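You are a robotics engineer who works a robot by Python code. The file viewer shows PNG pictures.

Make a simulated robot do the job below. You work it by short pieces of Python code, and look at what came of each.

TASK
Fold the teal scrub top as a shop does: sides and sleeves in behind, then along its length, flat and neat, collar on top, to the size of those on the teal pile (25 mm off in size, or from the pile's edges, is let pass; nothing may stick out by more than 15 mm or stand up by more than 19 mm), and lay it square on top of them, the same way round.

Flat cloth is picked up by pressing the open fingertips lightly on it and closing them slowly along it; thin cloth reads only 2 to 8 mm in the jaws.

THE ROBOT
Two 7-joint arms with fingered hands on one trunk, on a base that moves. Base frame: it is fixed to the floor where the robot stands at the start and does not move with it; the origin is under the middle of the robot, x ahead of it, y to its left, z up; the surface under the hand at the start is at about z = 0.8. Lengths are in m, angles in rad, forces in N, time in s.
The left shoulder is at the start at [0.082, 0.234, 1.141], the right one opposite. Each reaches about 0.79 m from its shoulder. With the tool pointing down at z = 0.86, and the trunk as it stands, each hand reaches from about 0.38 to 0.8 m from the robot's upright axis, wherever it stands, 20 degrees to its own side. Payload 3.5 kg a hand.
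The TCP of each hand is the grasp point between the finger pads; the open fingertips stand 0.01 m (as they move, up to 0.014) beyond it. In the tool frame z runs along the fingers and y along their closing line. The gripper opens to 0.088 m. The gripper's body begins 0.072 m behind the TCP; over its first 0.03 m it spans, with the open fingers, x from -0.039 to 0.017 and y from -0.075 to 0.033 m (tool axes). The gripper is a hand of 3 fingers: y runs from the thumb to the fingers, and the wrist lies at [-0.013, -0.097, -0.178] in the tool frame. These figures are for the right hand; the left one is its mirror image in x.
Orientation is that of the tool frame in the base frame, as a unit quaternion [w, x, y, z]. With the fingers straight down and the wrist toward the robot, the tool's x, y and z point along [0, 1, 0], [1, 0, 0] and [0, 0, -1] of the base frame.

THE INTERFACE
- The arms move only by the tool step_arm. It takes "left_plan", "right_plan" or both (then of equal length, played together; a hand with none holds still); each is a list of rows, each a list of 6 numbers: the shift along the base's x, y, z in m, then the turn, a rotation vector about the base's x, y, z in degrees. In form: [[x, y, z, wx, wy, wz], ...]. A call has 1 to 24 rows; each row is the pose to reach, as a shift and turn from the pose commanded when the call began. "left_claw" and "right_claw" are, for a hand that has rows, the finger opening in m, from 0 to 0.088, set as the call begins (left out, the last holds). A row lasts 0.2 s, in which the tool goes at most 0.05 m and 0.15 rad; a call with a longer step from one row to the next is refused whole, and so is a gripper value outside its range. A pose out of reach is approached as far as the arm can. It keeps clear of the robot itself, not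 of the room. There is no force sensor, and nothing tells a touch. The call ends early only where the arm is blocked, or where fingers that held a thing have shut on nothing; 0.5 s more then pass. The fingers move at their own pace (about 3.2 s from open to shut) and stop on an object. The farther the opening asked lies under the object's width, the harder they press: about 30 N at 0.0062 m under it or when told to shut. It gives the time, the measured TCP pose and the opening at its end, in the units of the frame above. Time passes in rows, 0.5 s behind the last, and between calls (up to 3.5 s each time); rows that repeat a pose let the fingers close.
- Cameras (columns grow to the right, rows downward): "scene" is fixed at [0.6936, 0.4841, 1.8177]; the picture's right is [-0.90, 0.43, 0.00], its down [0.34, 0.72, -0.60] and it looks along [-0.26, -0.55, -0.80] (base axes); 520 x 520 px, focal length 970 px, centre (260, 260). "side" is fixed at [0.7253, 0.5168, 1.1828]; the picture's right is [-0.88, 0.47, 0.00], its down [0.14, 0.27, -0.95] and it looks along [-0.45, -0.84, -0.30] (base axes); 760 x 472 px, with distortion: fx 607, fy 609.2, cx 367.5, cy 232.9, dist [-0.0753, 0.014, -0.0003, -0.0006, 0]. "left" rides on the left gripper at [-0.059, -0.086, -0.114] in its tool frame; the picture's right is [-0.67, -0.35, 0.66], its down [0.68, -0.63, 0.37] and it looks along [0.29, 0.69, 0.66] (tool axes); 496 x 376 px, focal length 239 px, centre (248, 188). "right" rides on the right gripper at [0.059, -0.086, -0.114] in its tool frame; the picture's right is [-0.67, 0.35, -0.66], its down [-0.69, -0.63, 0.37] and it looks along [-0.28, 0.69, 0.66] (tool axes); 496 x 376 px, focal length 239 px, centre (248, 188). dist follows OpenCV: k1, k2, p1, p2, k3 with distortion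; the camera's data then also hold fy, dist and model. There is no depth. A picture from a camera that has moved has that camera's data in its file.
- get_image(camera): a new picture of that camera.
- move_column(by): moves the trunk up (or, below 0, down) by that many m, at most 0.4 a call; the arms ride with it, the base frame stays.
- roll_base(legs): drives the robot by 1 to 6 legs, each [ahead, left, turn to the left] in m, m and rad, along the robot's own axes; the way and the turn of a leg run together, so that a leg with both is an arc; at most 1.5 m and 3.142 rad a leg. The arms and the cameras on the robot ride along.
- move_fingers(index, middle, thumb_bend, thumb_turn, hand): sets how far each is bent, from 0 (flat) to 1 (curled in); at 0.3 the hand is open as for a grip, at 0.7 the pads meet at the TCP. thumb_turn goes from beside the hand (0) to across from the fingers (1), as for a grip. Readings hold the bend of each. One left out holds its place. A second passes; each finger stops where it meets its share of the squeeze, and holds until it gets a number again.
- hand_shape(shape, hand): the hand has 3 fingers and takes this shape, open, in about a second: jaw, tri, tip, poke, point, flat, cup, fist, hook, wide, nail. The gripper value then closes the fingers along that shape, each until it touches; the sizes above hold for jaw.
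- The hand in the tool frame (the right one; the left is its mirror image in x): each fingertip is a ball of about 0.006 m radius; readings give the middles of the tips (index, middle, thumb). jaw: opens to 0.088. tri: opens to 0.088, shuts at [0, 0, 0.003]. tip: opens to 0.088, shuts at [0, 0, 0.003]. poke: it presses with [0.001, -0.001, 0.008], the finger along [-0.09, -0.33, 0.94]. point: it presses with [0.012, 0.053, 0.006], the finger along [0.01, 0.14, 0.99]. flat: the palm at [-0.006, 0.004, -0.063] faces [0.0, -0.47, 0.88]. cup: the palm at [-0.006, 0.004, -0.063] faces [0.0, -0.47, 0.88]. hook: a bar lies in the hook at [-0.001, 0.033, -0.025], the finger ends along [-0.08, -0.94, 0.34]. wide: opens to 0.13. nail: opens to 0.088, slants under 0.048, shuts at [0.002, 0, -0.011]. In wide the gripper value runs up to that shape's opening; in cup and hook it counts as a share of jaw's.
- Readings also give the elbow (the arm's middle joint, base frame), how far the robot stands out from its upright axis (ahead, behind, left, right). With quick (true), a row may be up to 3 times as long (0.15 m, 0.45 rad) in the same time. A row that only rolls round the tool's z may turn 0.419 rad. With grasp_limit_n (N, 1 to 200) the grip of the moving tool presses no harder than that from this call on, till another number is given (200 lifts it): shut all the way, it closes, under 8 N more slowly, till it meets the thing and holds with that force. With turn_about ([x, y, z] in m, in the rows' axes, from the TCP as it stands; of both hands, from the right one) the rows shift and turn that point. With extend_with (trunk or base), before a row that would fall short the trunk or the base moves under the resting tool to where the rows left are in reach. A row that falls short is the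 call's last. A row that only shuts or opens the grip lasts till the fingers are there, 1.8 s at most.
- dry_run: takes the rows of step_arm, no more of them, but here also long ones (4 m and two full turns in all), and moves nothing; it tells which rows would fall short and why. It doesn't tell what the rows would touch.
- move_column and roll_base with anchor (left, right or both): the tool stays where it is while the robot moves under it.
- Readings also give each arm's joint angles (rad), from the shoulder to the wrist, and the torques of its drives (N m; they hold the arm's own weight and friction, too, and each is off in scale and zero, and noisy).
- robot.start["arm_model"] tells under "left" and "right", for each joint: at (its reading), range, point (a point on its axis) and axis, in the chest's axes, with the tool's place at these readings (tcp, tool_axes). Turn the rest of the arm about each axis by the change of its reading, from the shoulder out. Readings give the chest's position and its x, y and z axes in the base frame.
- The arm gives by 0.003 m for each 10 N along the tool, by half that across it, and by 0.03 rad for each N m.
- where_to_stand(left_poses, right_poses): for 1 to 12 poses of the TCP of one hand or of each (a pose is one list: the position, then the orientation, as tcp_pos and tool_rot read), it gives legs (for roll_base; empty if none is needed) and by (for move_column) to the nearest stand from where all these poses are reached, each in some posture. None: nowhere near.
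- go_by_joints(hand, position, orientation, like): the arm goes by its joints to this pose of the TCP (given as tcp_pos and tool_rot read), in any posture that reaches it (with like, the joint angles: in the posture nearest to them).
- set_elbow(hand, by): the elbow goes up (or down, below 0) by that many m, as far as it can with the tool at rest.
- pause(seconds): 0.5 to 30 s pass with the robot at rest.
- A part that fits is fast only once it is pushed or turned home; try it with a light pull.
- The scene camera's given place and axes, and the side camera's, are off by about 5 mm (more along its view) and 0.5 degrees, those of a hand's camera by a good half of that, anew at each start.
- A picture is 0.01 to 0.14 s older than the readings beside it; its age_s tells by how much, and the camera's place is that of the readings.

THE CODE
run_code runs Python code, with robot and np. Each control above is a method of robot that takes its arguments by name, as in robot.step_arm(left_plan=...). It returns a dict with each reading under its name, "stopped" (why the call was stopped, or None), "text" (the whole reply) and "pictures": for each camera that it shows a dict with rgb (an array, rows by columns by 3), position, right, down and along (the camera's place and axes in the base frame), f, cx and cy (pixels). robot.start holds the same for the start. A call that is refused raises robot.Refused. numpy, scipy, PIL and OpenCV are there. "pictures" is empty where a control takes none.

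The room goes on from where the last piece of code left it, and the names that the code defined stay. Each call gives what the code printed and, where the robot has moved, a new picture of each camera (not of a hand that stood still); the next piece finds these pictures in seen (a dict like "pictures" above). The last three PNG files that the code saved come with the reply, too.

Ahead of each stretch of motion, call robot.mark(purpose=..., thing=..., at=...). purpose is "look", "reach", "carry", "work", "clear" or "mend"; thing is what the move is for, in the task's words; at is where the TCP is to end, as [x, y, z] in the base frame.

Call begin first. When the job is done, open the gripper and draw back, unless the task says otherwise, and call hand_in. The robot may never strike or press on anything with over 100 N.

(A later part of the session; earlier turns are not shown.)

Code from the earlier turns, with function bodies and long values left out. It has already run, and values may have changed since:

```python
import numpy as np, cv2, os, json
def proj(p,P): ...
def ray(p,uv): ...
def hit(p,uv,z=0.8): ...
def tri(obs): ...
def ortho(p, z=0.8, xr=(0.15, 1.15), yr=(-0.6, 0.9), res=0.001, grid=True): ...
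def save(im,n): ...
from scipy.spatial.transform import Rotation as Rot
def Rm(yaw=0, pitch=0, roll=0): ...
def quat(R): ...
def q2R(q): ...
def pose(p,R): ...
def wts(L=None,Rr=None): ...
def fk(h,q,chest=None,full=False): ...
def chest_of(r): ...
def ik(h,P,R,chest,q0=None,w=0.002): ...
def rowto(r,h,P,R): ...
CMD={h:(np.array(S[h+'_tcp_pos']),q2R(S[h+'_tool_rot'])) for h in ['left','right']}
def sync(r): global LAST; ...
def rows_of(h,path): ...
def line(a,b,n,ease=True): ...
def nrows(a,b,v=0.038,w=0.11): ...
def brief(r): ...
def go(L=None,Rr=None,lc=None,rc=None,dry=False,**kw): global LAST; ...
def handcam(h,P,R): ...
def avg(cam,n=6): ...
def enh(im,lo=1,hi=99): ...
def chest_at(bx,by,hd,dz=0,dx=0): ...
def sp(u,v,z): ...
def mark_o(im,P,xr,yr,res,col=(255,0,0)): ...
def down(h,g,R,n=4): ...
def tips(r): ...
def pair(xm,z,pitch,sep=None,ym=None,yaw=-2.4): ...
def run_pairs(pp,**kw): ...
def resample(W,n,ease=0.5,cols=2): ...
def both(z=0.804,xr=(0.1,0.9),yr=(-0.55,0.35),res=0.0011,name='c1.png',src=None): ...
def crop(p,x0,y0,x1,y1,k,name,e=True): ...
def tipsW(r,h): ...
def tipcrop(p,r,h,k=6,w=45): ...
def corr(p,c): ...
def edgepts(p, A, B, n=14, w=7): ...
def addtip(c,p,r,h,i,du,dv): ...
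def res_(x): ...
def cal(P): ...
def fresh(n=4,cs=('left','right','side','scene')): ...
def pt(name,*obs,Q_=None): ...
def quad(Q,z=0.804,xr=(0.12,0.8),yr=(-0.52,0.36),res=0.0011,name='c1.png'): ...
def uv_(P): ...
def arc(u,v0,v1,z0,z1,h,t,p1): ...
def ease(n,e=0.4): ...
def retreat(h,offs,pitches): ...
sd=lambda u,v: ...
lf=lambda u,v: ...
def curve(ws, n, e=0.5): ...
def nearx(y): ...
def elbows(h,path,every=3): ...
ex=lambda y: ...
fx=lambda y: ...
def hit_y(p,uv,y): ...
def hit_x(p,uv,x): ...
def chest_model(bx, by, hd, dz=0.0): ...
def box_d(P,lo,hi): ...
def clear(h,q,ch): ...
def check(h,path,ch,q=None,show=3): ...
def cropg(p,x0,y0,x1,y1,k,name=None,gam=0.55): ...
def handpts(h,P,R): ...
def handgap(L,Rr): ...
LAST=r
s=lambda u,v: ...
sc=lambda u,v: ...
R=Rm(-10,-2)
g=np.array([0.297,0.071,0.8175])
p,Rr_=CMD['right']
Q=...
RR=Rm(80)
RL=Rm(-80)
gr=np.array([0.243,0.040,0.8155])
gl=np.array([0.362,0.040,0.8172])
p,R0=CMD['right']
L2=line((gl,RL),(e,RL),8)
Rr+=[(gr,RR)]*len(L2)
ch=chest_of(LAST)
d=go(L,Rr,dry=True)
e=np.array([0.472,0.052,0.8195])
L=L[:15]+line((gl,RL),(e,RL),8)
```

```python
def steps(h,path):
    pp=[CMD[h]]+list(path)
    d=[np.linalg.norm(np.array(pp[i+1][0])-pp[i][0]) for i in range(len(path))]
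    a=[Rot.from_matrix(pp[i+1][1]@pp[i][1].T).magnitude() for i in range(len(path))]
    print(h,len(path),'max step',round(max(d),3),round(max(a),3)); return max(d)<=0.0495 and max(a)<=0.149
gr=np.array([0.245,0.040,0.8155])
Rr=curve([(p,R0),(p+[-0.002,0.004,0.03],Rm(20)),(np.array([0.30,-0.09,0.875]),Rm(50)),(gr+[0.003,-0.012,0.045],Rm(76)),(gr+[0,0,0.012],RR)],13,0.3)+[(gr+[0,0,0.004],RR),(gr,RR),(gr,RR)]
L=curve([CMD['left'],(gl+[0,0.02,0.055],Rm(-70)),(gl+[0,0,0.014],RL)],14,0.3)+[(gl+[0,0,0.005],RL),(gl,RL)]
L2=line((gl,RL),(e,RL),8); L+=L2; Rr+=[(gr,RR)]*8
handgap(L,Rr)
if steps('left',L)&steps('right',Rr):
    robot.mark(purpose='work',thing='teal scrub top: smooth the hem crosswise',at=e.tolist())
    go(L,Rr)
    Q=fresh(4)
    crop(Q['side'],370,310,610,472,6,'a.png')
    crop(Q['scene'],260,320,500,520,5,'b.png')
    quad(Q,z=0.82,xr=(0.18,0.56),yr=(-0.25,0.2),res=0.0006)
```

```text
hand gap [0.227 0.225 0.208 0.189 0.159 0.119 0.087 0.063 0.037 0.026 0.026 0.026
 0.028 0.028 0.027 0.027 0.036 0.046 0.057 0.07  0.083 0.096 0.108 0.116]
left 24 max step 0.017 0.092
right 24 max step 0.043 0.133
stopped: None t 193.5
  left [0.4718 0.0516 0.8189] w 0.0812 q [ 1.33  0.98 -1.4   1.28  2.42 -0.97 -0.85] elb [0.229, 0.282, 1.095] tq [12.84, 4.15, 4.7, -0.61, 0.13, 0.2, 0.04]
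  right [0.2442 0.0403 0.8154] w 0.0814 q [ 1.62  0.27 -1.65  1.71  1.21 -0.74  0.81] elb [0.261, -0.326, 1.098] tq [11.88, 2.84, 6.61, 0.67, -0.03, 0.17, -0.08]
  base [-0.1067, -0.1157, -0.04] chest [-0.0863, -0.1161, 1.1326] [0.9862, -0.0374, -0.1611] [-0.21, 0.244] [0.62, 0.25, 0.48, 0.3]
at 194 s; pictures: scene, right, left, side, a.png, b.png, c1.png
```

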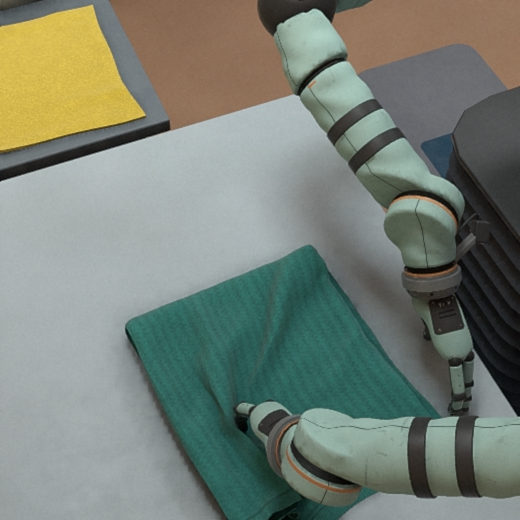

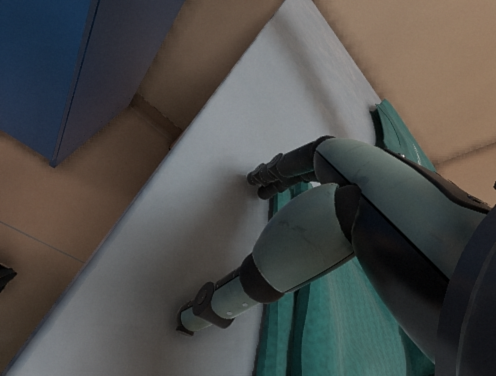

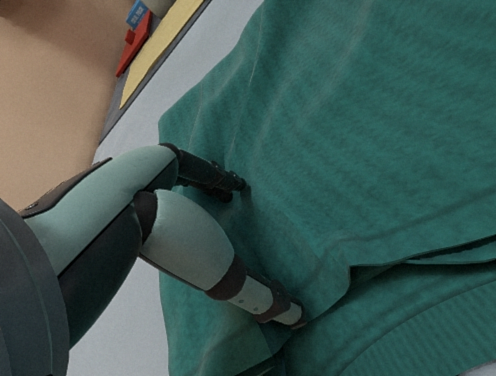

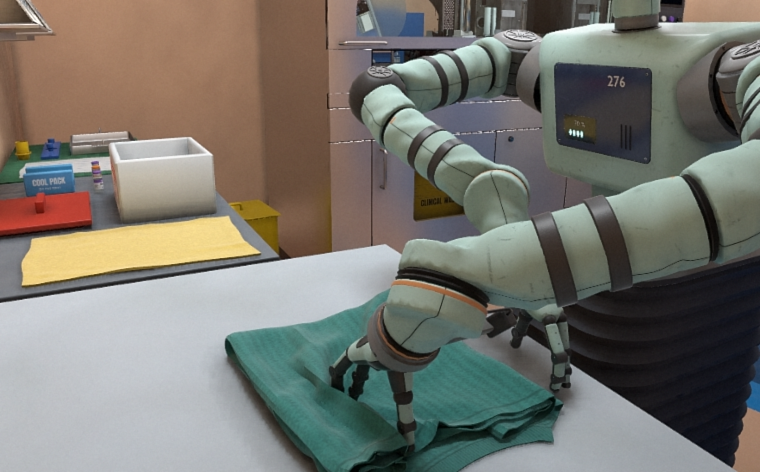

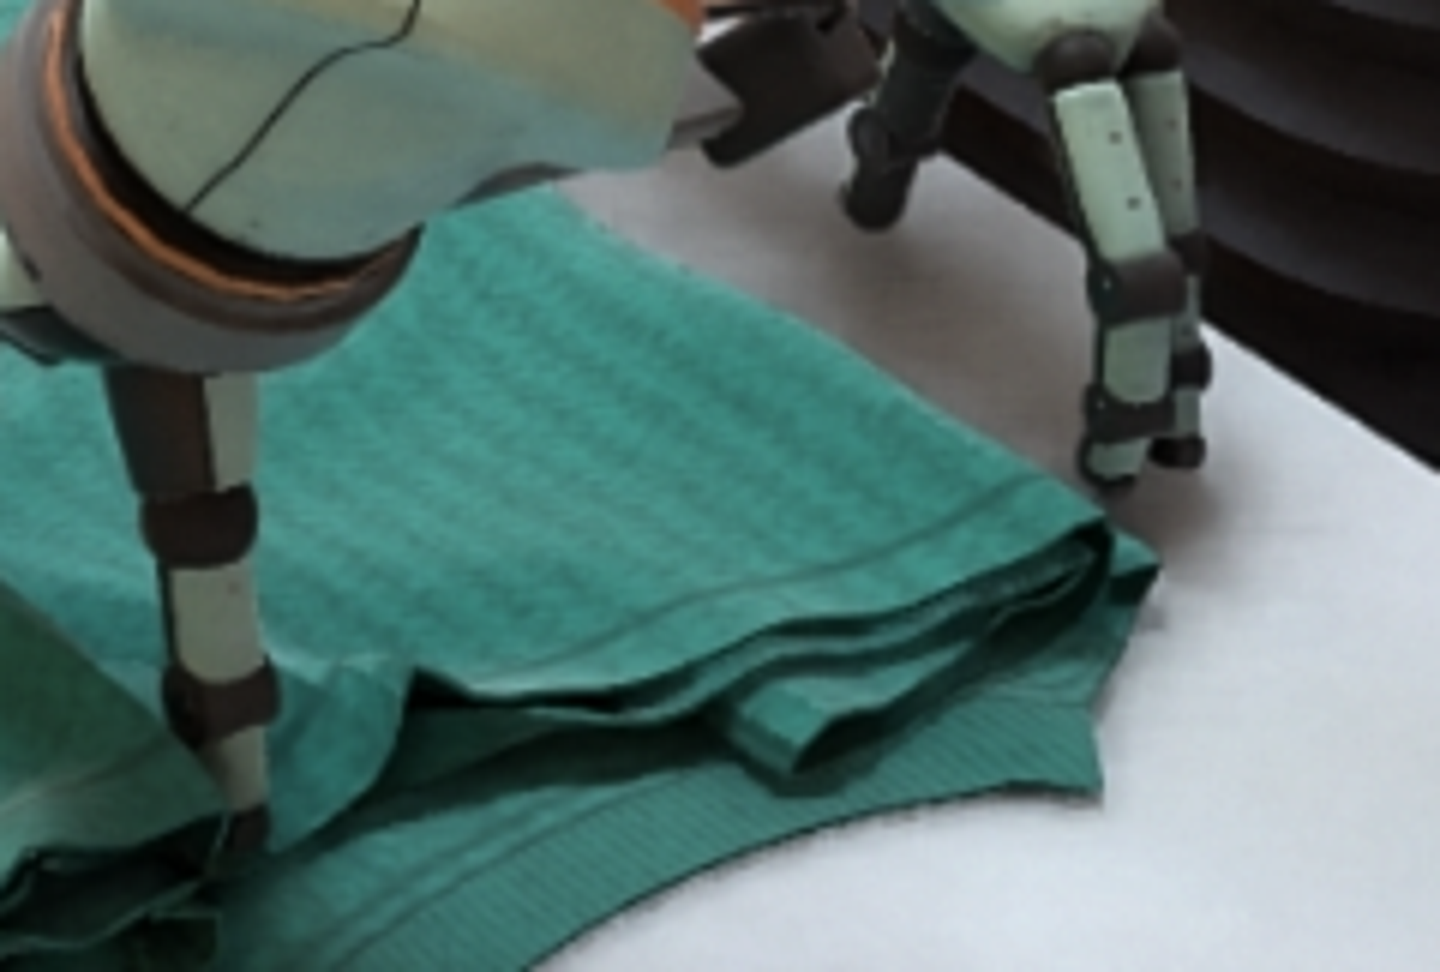

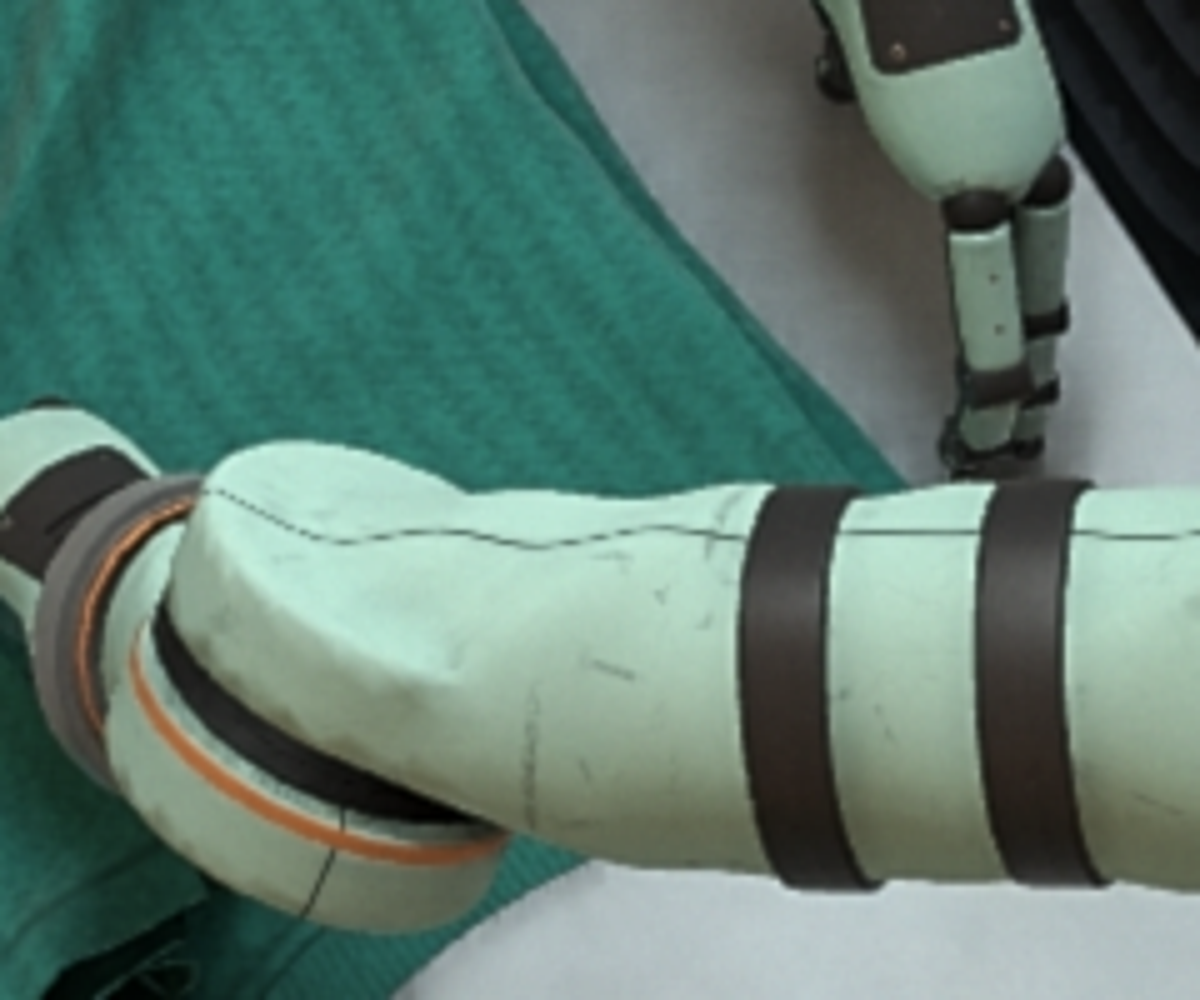

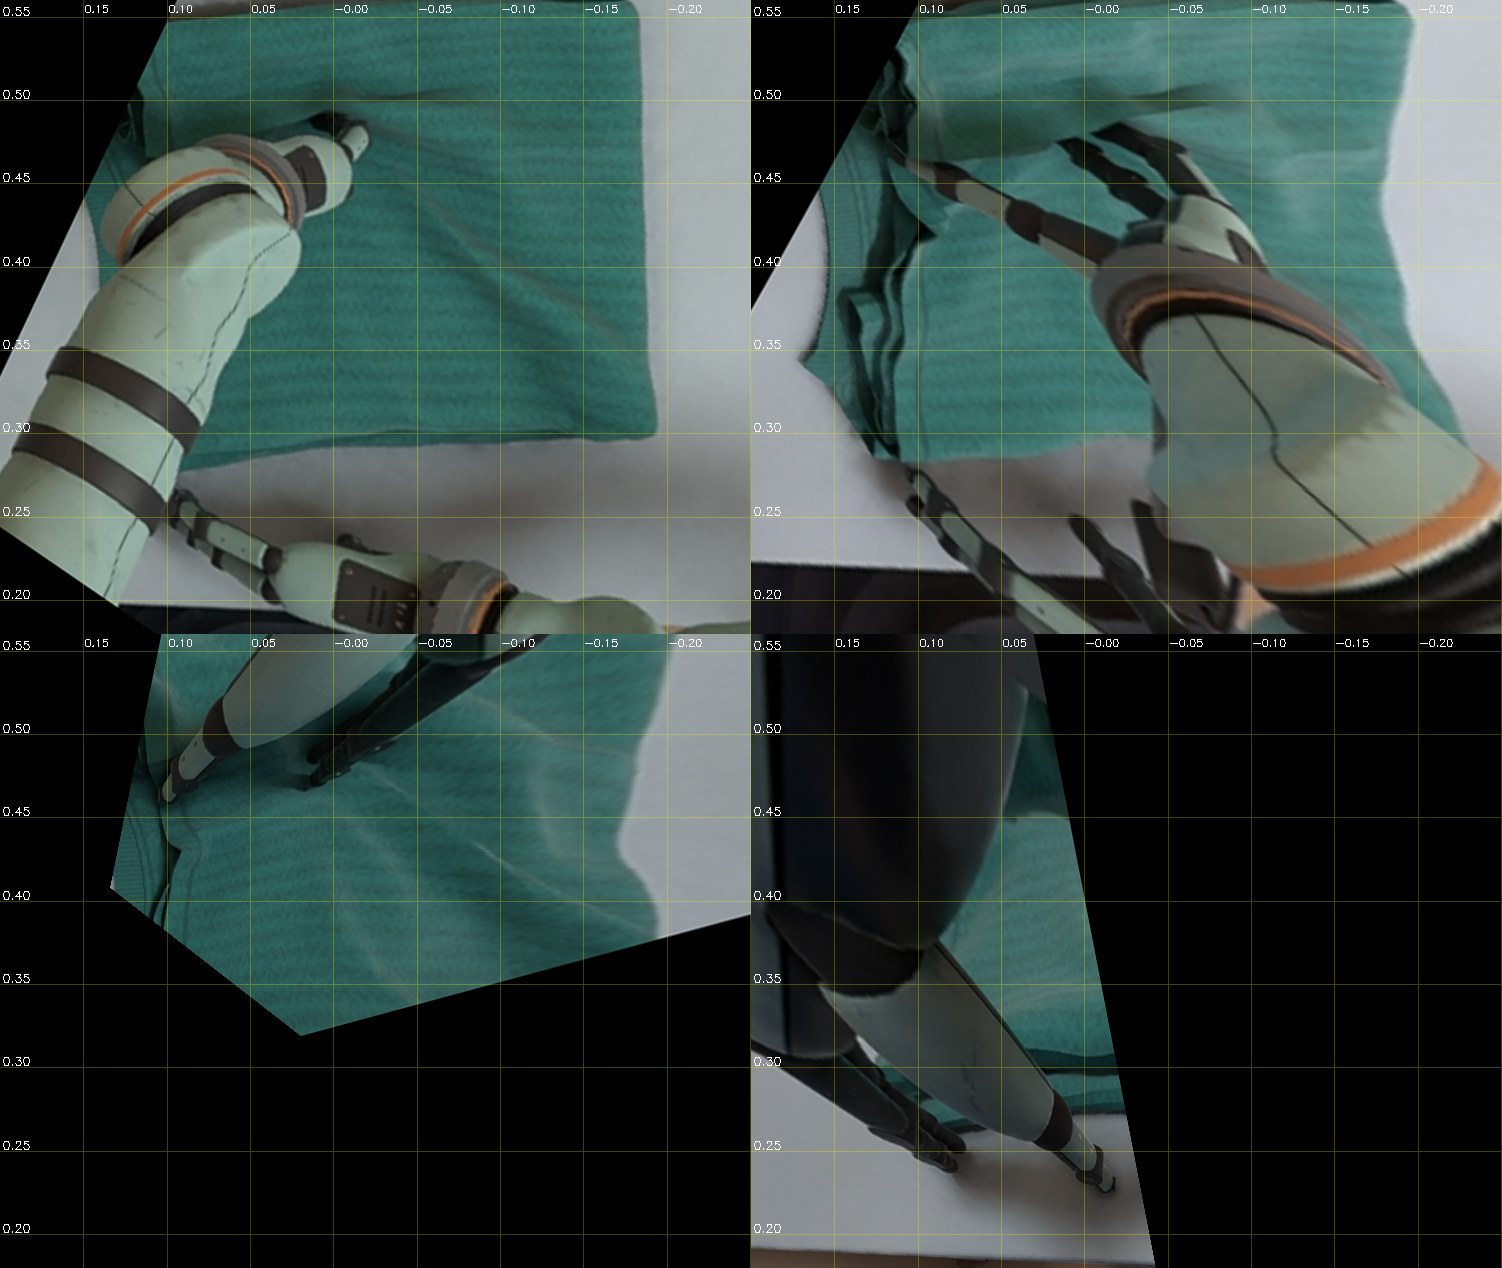

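```python
p,R0=CMD['right']; gr=np.array([0.322,0.035,0.8115])
Rr=curve([(p,R0),(p+[0.003,0,0.03],R0),(np.array([0.285,0.037,0.858]),R0),(gr+[-0.003,0,0.032],R0),(gr+[0,0,0.012],R0)],7,0.3)+[(gr+[0,0,0.004],R0),(gr,R0),(gr,R0)]
pl,RL=CMD['left']; e=np.array([0.538,0.052,0.8200])
L=[(pl,RL)]*len(Rr)+line((pl,RL),(e,RL),6)
L+=curve([(e,RL),(e+[0.004,0.003,0.025],RL),(np.array([0.50,0.13,0.93]),Rm(-55))],7)
Rr+=[(gr,R0)]*(len(L)-len(Rr))
ch=chest_of(LAST); check('left',L,ch,show=0); check('right',Rr,ch,show=0); handgap(L,Rr)
d=go(L,Rr,dry=True)
if steps('left',L)&steps('right',Rr) and 'every row' in d['text']:
    robot.mark(purpose='work',thing='teal scrub top: smooth the hem half out to its far edge',at=e.tolist())
    go(L,Rr)
    Q=fresh(4)
    crop(Q['side'],200,280,600,472,4,'a.png')
    crop(Q['left'],200,0,496,376,3,'b.png')
    quad(Q,z=0.82,xr=(0.24,0.62),yr=(-0.25,0.2),res=0.0006)
```

```text
left worst clear (cab,tab,wall,body) [0.15 0.07 0.43 0.1 ] maxerr 0.0001
right worst clear (cab,tab,wall,body) [0.38 0.06 0.75 0.06] maxerr 0.0
hand gap [0.11  0.105 0.09  0.073 0.059 0.055 0.06  0.061 0.061 0.061 0.069 0.077
 0.086 0.096 0.105 0.111 0.123 0.12  0.116 0.1   0.093 0.092 0.094]
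every row is in reach
left fingertips at the last pose, as now bent (base frame): [[0.545, 0.146, 0.927], [0.54, 0.16, 0.927], [0.455, 0.109, 0.928]]
right fingertips at the last pose, as now bent (base frame): [[0.326, 0.085, 0.809], [0.339, 0.083, 0.807], [0.313, -0.014, 0.81]]
left 23 max step 0.036 0.341
right 23 max step 0.023 0.0
at 194 s; pictures: scene, side
```

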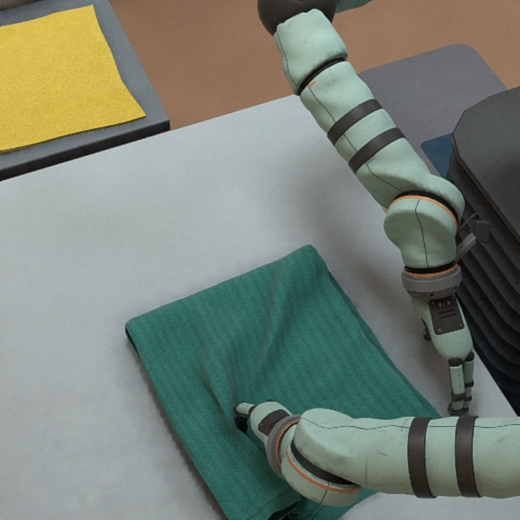

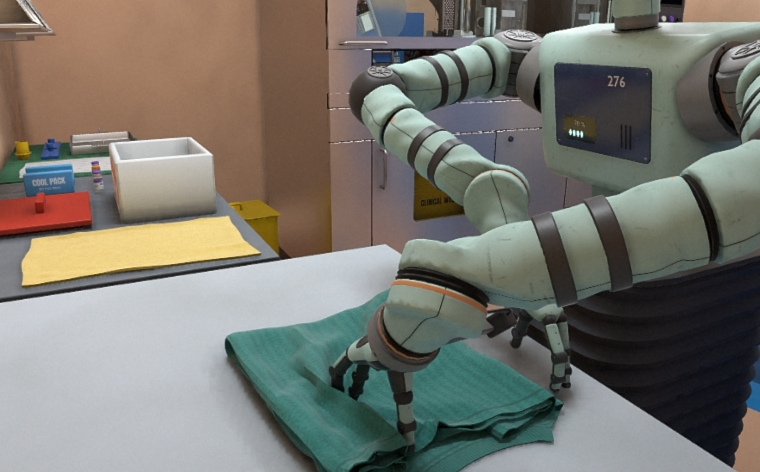

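```python
print(np.round(CMD['left'][1],3),np.round(Rm(-80),3),np.round(Rm(-55),3),np.round(q2R(LAST['left_tool_rot']),3))
for P,R in L[14:]: print(np.round(P,3),np.round(np.degrees(np.arctan2(R[1,1],R[0,1])),1))
```

```text
[[ 0.985  0.174  0.   ]
 [ 0.174 -0.985  0.   ]
 [ 0.     0.    -1.   ]] [[-0.  1.  0.]
 [ 1. -0.  0.]
 [ 0.  0. -1.]] [[-0.423  0.906  0.   ]
 [ 0.906  0.423  0.   ]
 [ 0.     0.    -1.   ]] [[ 0.985  0.171 -0.003]
 [ 0.171 -0.985 -0.006]
 [-0.005  0.006 -1.   ]]
[0.53  0.052 0.82 ] -80.0
[0.538 0.052 0.82 ] -80.0
[0.542 0.059 0.855] -74.0
[0.542 0.069 0.879] -58.3
[0.54  0.082 0.9  ] -39.7
[0.534 0.096 0.916] -20.2
[0.525 0.109 0.925] -1.6
[0.512 0.121 0.929] 14.1
[0.5  0.13 0.93] 25.0
at 194 s; pictures: none, as the robot has not moved
```

```python
R0=np.array([[0,1,0],[1,0,0],[0,0,-1.]])
def Rm(yaw=0,pitch=0,roll=0):
    return Rot.from_euler('z',yaw,degrees=True).as_matrix()@Rot.from_euler('y',-pitch,degrees=True).as_matrix()@Rot.from_euler('x',roll,degrees=True).as_matrix()@np.array([[0,1,0],[1,0,0],[0,0,-1.]])
print(np.abs(Rm(-80)-CMD['left'][1]).max(),np.abs(Rm(80)-CMD['right'][1]).max())
L=L[:16]+curve([(e,RL),(e+[0.004,0.003,0.025],RL),(np.array([0.50,0.13,0.93]),Rm(-55))],7)
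ch=chest_of(LAST); check('left',L,ch,show=0); handgap(L,Rr)
d=go(L,Rr,dry=True)
if steps('left',L)&steps('right',Rr) and 'every row' in d['text']:
    robot.mark(purpose='work',thing='teal scrub top: smooth the hem half out to its far edge',at=e.tolist())
    go(L,Rr)
    Q=fresh(4)
    crop(Q['side'],200,280,600,472,4,'a.png')
    crop(Q['left'],200,0,496,376,3,'b.png')
    quad(Q,z=0.82,xr=(0.24,0.62),yr=(-0.25,0.2),res=0.0006)
```

```text
2.220446049250313e-16 0.0
left worst clear (cab,tab,wall,body) [0.15 0.07 0.39 0.1 ] maxerr 0.0
hand gap [0.11  0.105 0.09  0.073 0.059 0.055 0.06  0.061 0.061 0.061 0.069 0.077
 0.086 0.096 0.105 0.111 0.12  0.127 0.133 0.141 0.143 0.144 0.144]
every row is in reach
left fingertips at the last pose, as now bent (base frame): [[0.523, 0.088, 0.927], [0.536, 0.095, 0.927], [0.472, 0.17, 0.928]]
right fingertips at the last pose, as now bent (base frame): [[0.326, 0.085, 0.809], [0.339, 0.083, 0.807], [0.313, -0.014, 0.81]]
left 23 max step 0.026 0.093
right 23 max step 0.023 0.0
stopped: None t 198.7
  left [0.5    0.1302 0.9297] w 0.0803 q [ 1.39  1.24 -1.26  1.42  2.24 -1.01 -0.31] elb [0.191, 0.332, 1.146] tq [11.92, 4.27, 5.62, -0.52, 0.29, 0.13, 0.01]
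  right [0.3228 0.0364 0.8155] w 0.0794 q [ 1.63  0.28 -1.64  1.45  1.55 -0.62  0.33] elb [0.262, -0.328, 1.1] tq [8.54, 2.63, 2.02, -0.09, 0.14, -1.03, -0.17]
  base [-0.1067, -0.1157, -0.04] chest [-0.0862, -0.1161, 1.1311] [0.986, -0.0374, -0.1626] [-0.21, 0.244] [0.65, 0.25, 0.53, 0.3]
at 206 s; pictures: scene, right, left, side, a.png, b.png, c1.png
```

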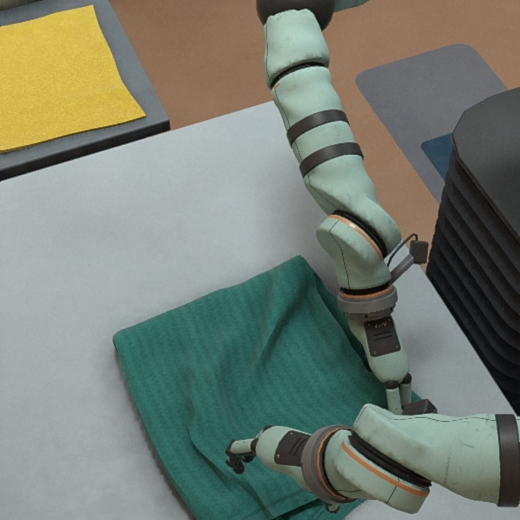

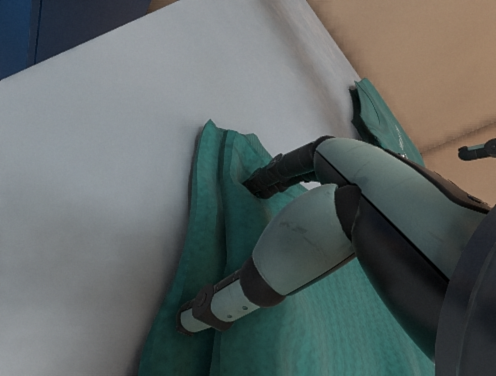

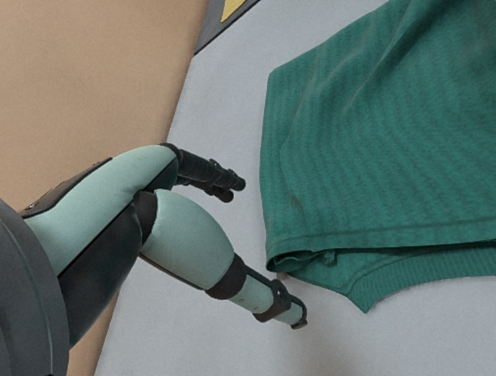

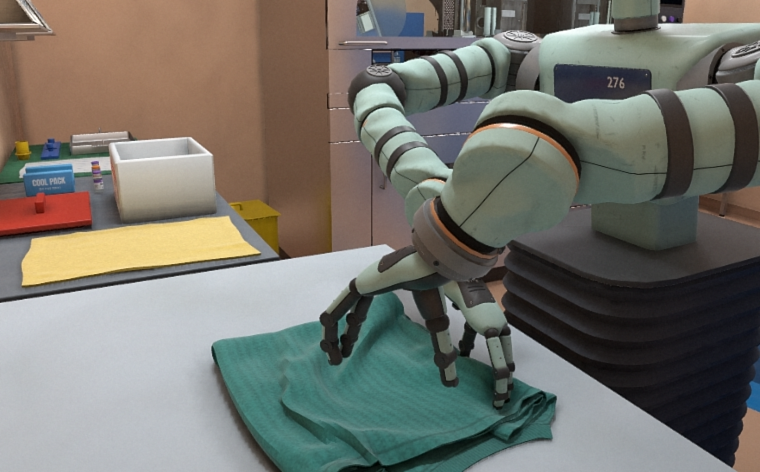

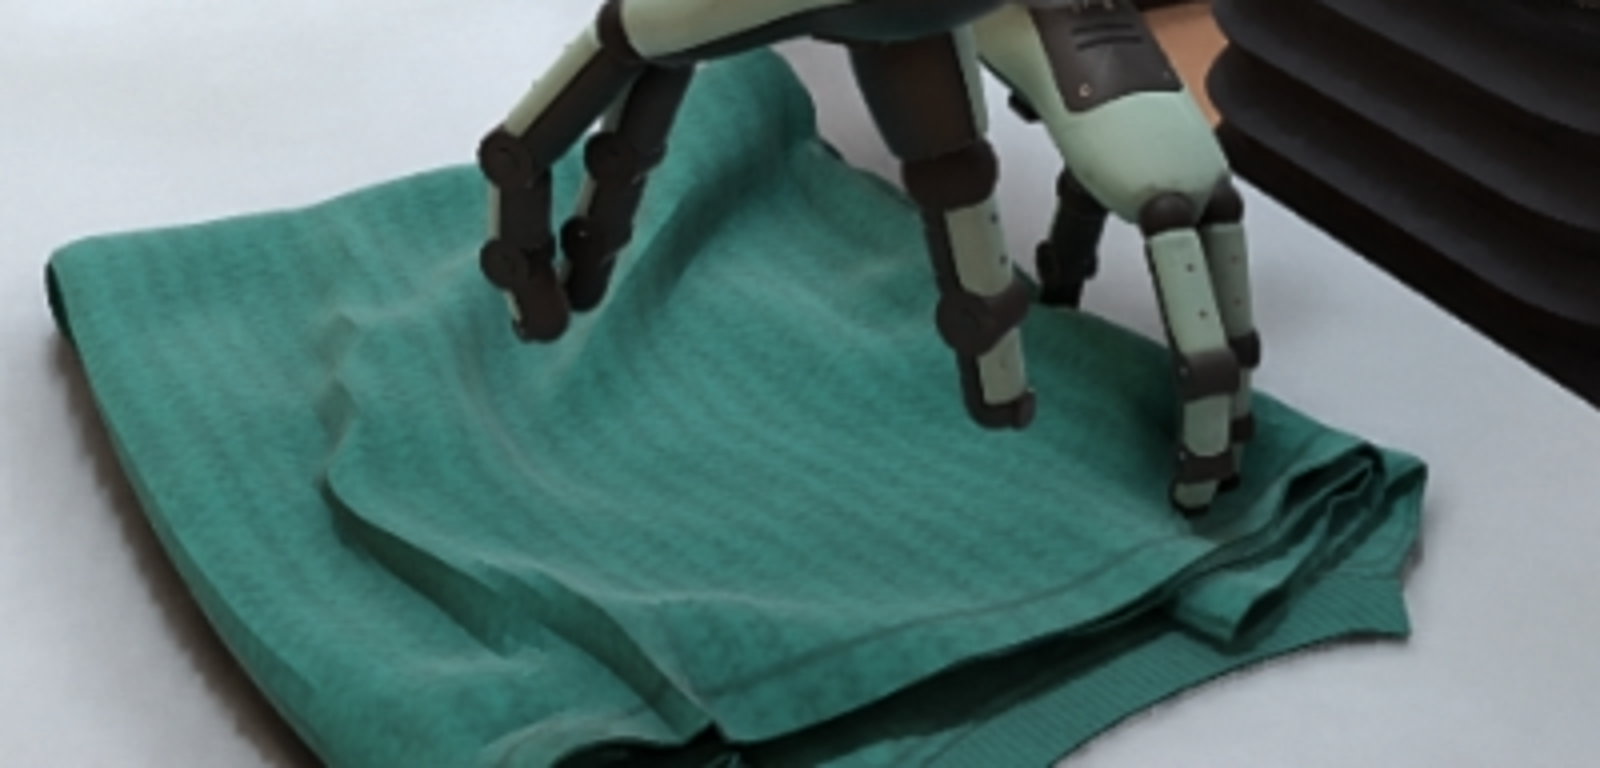

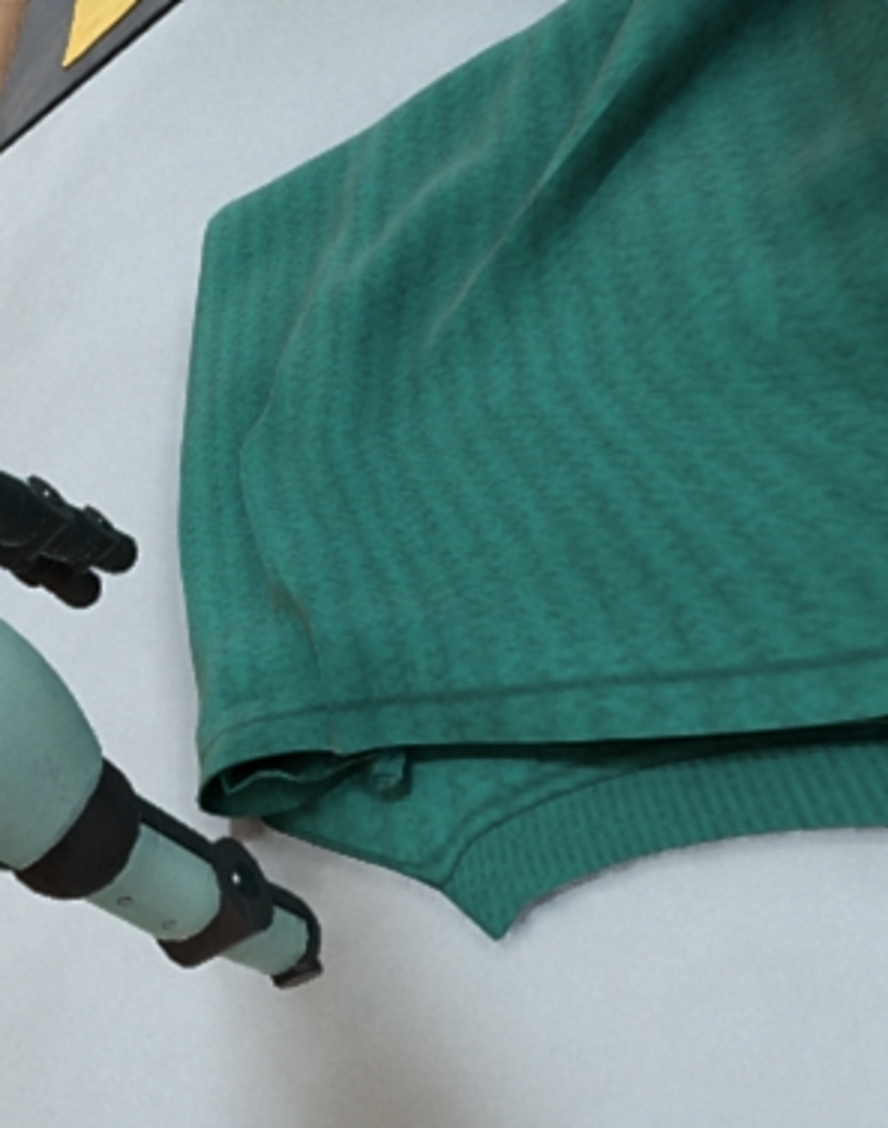

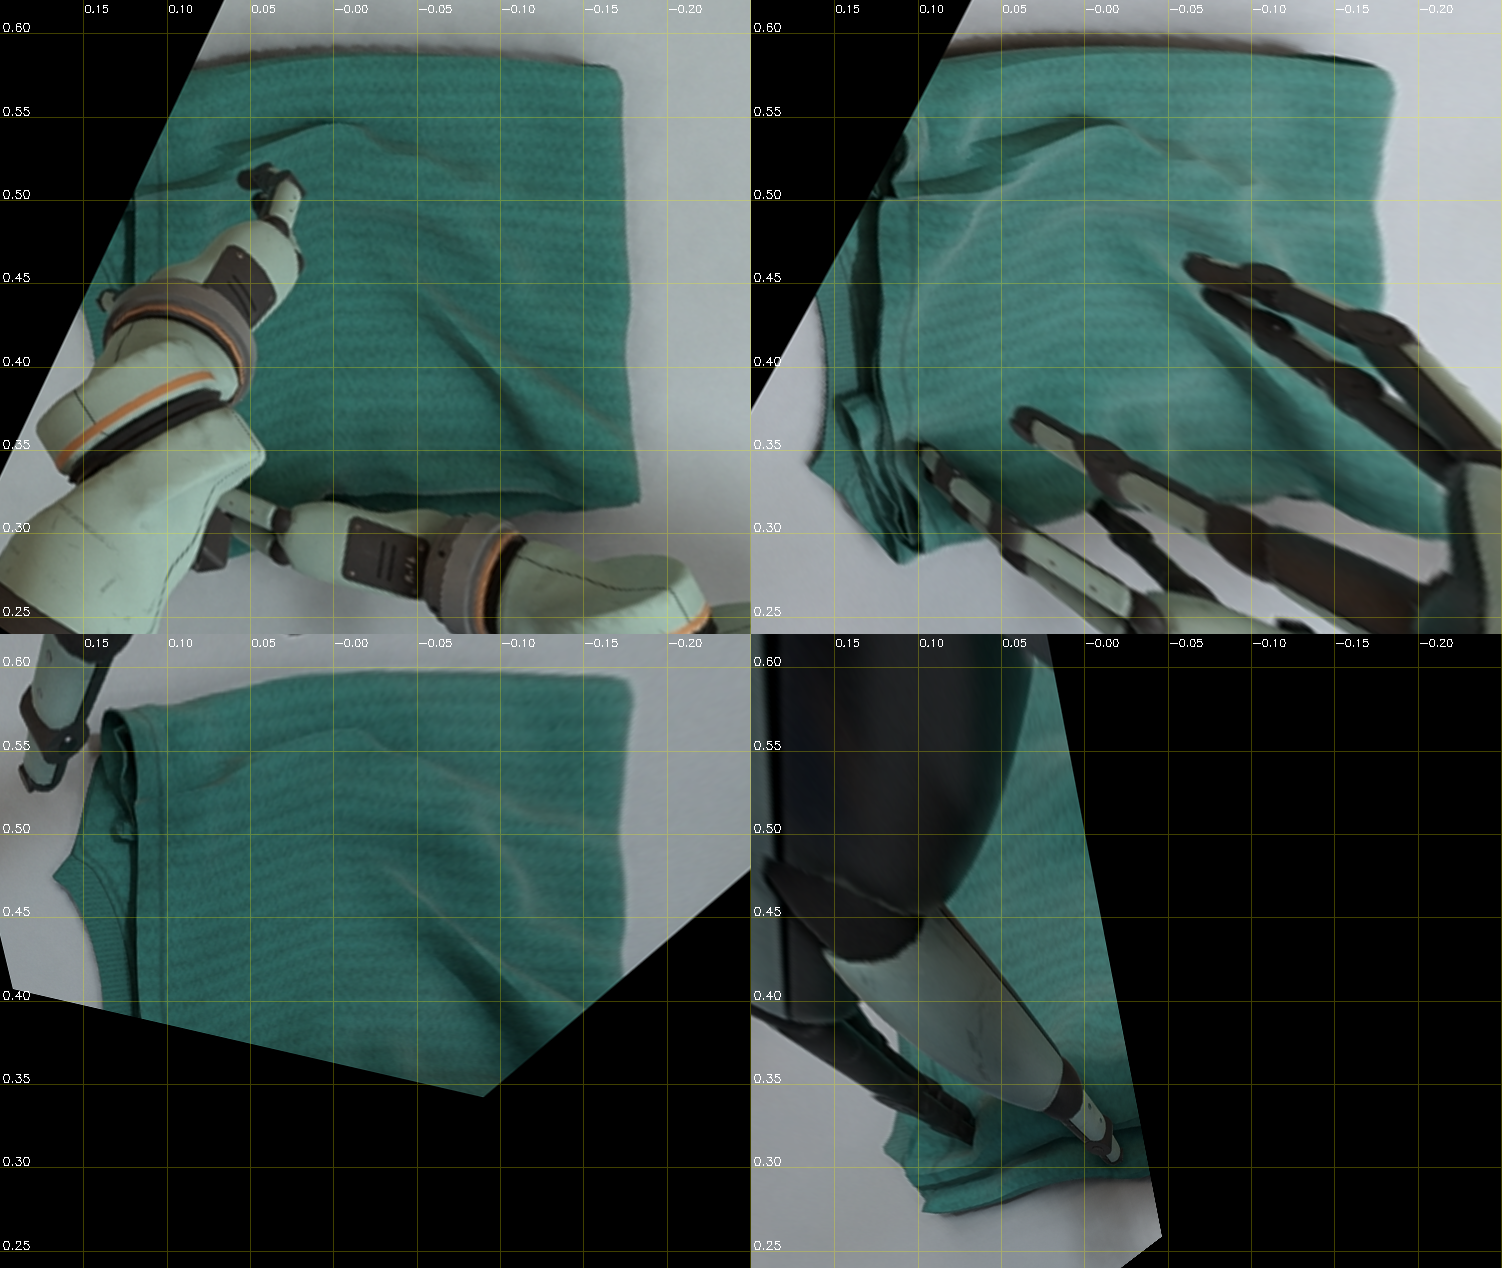

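```python
pl,RL=CMD['left']; pr,RR=CMD['right']
gl=np.array([0.424,0.085,0.8140]); RL1=Rm(2)
gr=np.array([0.449,-0.108,0.8130]); RR1=Rm(88)
Rr=curve([(pr,RR),(pr+[0.002,-0.003,0.035],RR),(np.array([0.385,-0.05,0.875]),Rm(84)),(gr+[-0.005,0.005,0.045],RR1),(gr+[0,0,0.014],RR1)],12,0.3)+[(gr+[0,0,0.005],RR1),(gr,RR1)]
L=curve([(pl,RL),(np.array([0.47,0.125,0.915]),Rm(-35)),(gl+[0.003,0.005,0.05],Rm(-4)),(gl+[0,0,0.014],RL1)],12,0.3)+[(gl+[0,0,0.005],RL1),(gl,RL1)]
def rot_path(g,R,c0,c1,dang,n,stretch):
    out=[]
    for t in ease(n,0.5):
        Z=Rot.from_euler('z',dang*t,degrees=True).as_matrix(); v=g-c0; v[2]=0
        v=v*(1+stretch*min(1,2*t)/np.linalg.norm(v))
        P=c0*(1-t)+c1*t+Z@v; P[2]=g[2]; out.append((P,Z@R))
    return out
c0=np.array([0.436,-0.015,0]); c1=np.array([0.462,0.012,0]); dang=-76
L2=rot_path(gl,RL1,c0,c1,dang,16,0.003); R2=rot_path(gr,RR1,c0,c1,dang,16,0.003)
ch=chest_of(LAST); check('left',L+L2,ch,show=5); check('right',Rr+R2,ch,show=5); handgap(L+L2,Rr+R2)
steps('left',L+L2);steps('right',Rr+R2)
d=go(L[1::2]+L2,Rr[1::2]+R2,dry=True)
```

```text
left [0.49 0.13 0.93] err 0.0 0.0 elb [0.19 0.34 1.15] clr [0.14 0.18 0.38 0.15] q [ 1.4  1.3 -1.3  1.5  2.2 -1.  -0.2]
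   left [0.46 0.12 0.91] err 0.0 0.0 elb [0.17 0.35 1.16] clr [0.13 0.15 0.37 0.15] q [ 1.4  1.4 -1.4  1.8  1.5 -0.8  0.8]
   left [0.43 0.09 0.85] err 0.0 0.0 elb [0.19 0.34 1.12] clr [0.13 0.1  0.38 0.15] q [ 1.3  1.2 -1.4  2.   1.1 -1.2  1.7]
   left [0.44 0.09 0.81] err 0.0 0.0 elb [0.19 0.33 1.1 ] clr [0.12 0.06 0.39 0.14] q [ 1.3  1.2 -1.4  1.9  1.  -1.1  1.6]
   left [0.49 0.09 0.81] err 0.0 0.0 elb [0.21 0.31 1.11] clr [0.14 0.06 0.41 0.14] q [ 1.3  1.1 -1.5  1.6  1.4 -0.6  0.6]
   left [0.54 0.07 0.81] err 0.0 0.0 elb [0.24 0.25 1.06] clr [0.15 0.06 0.47 0.12] q [ 1.3  0.8 -1.2  1.   2.1 -1.  -0.5]
   left [0.56 0.05 0.81] err 0.0 0.0 elb [0.27 0.18 1.06] clr [0.18 0.06 0.54 0.09] q [ 1.3  0.6 -1.1  0.5  2.3 -1.3 -0.9]
left worst clear (cab,tab,wall,body) [0.12 0.06 0.37 0.09] maxerr 0.0
   right [0.32 0.03 0.83] err 0.0 0.0 elb [ 0.26 -0.33  1.11] clr [0.43 0.08 0.75 0.06] q [ 1.7  0.3 -1.6  1.5  1.6 -0.7  0.3]
   right [ 0.38 -0.04  0.87] err 0.0 0.0 elb [ 0.26 -0.39  1.12] clr [0.53 0.12 0.82 0.08] q [ 1.6  0.5 -1.5  1.5  1.9 -0.8 -0.1]
   right [ 0.45 -0.11  0.85] err 0.0 0.0 elb [ 0.26 -0.4   1.08] clr [0.63 0.1  0.89 0.08] q [ 1.5  0.5 -1.3  1.1  2.2 -1.1 -0.6]
   right [ 0.44 -0.11  0.81] err 0.0 0.0 elb [ 0.25 -0.41  1.07] clr [0.62 0.06 0.89 0.09] q [ 1.4  0.5 -1.4  1.2  2.1 -0.9 -0.5]
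   right [ 0.41 -0.09  0.81] err 0.0 0.0 elb [ 0.25 -0.43  1.09] clr [0.56 0.06 0.87 0.09] q [ 1.5  0.6 -1.5  1.5  1.3 -0.7  0.6]
   right [ 0.38 -0.05  0.81] err 0.0 0.0 elb [ 0.25 -0.38  1.06] clr [0.48 0.06 0.81 0.08] q [ 1.4  0.4 -1.5  1.6  1.  -1.3  1.6]
   right [ 0.37 -0.02  0.81] err 0.0 0.0 elb [ 0.25 -0.34  1.05] clr [0.43 0.06 0.77 0.06] q [ 1.5  0.3 -1.5  1.6  1.1 -1.5  2. ]
right worst clear (cab,tab,wall,body) [0.43 0.06 0.75 0.06] maxerr 0.0
hand gap [0.129 0.116 0.105 0.095 0.09  0.089 0.088 0.092 0.099 0.102 0.102 0.101
 0.101 0.101 0.101 0.102 0.102 0.103 0.104 0.105 0.105 0.106 0.106 0.106
 0.106 0.106 0.106 0.106 0.106 0.106]
left 30 max step 0.022 0.103
right 30 max step 0.029 0.103
every row is in reach
left fingertips at the last pose, as now bent (base frame): [[0.567, 0.001, 0.811], [0.581, 0.004, 0.811], [0.545, 0.096, 0.813]]
right fingertips at the last pose, as now bent (base frame): [[0.41, -0.011, 0.809], [0.423, -0.023, 0.81], [0.323, -0.035, 0.812]]
at 209 s; pictures: scene, side
```

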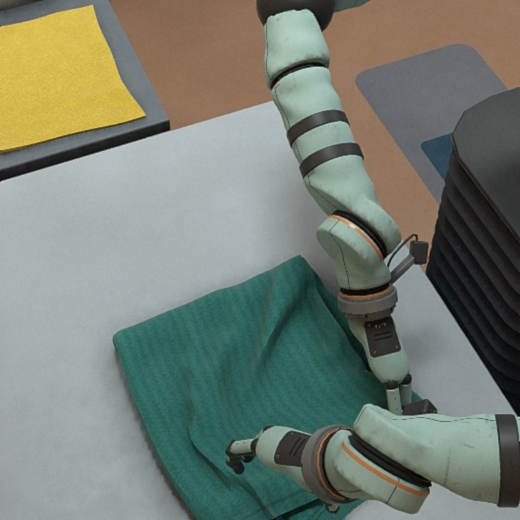

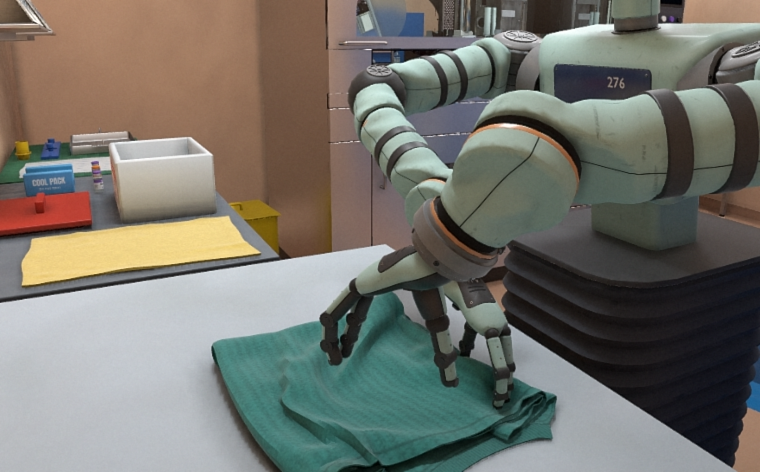

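```python
RL1=Rm(8)
L=curve([(pl,RL),(np.array([0.47,0.125,0.915]),Rm(-32)),(gl+[0.003,0.005,0.05],Rm(2)),(gl+[0,0,0.014],RL1)],12,0.3)+[(gl+[0,0,0.005],RL1),(gl,RL1)]
if steps('left',L)&steps('right',Rr):
    robot.mark(purpose='reach',thing='teal scrub top: press both ends to turn it',at=gl.tolist())
    go(L,Rr)
    Q=fresh(4)
    crop(Q['side'],200,280,600,472,4,'a.png')
    quad(Q,z=0.82,xr=(0.24,0.62),yr=(-0.25,0.2),res=0.0006)
print([j['range'] for j in robot.start['arm_model']['right']['joints']] if 'joints' in robot.start['arm_model']['right'] else robot.start['arm_model']['right'])
```

```text
left 14 max step 0.024 0.107
right 14 max step 0.029 0.02
stopped: None t 212.7
  left [0.4238 0.0842 0.8154] w 0.0803 q [ 1.31  1.13 -1.52  1.96  0.99 -1.31  2.01] elb [0.203, 0.318, 1.111] tq [8.15, 3.01, 2.88, 0.45, 0.47, 0.09, -0.07]
  right [ 0.4485 -0.1082  0.8152] w 0.0794 q [ 1.41  0.46 -1.32  1.07  2.18 -1.03 -0.64] elb [0.251, -0.398, 1.06] tq [11.33, 3.69, 3.89, 0.57, -0.14, -0.17, -0.1]
  base [-0.1067, -0.1158, -0.04] chest [-0.0874, -0.1174, 1.1328] [0.9864, -0.0373, -0.1599] [-0.21, 0.244] [0.63, 0.25, 0.52, 0.34]
{'at': [0.75154, 1.14616, -0.10612, 2.15374, 1.75196, -2.1012, 1.47585], 'range': [[-1.15192, 2.96706], [-0.40143, 2.56563], [-2.56563, 2.56563], [0.03491, 2.51327], [-2.86234, 2.86234], [-2.86234, 2.86234], [-3.00197, 3.00197]], 'point': [[0.0364, -0.1724, 0.0009], [0.05, -0.2382, 0.0061], [0.0909, -0.3158, -0.0156], [0.209, -0.4896, -0.0495], [0.2689, -0.4439, 0.0098], [0.3469, -0.3113, 0.1287], [0.3868, -0.3113, 0.0909]], 'axis': [[-0.001, -0.9552, 0.296], [-0.7287, -0.202, -0.6543], [0.4532, -0.8586, -0.2396], [-0.4333, -0.4471, 0.7825], [0.4009, 0.6821, 0.6116], [0.9556, -0.0821, 0.283], [0.7268, -0.0006, -0.6869]], 'slides': [False, False,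 False, False, False, False, False], 'tcp': [0.4721, -0.2987, -0.0304], 'tool_axes': [[0.0002, 1.0, -0.0006], [0.986, -0.0001, 0.167], [0.167, -0.0006, -0.986]]}
at 220 s; pictures: scene, right, left, side, a.png, c1.png
```

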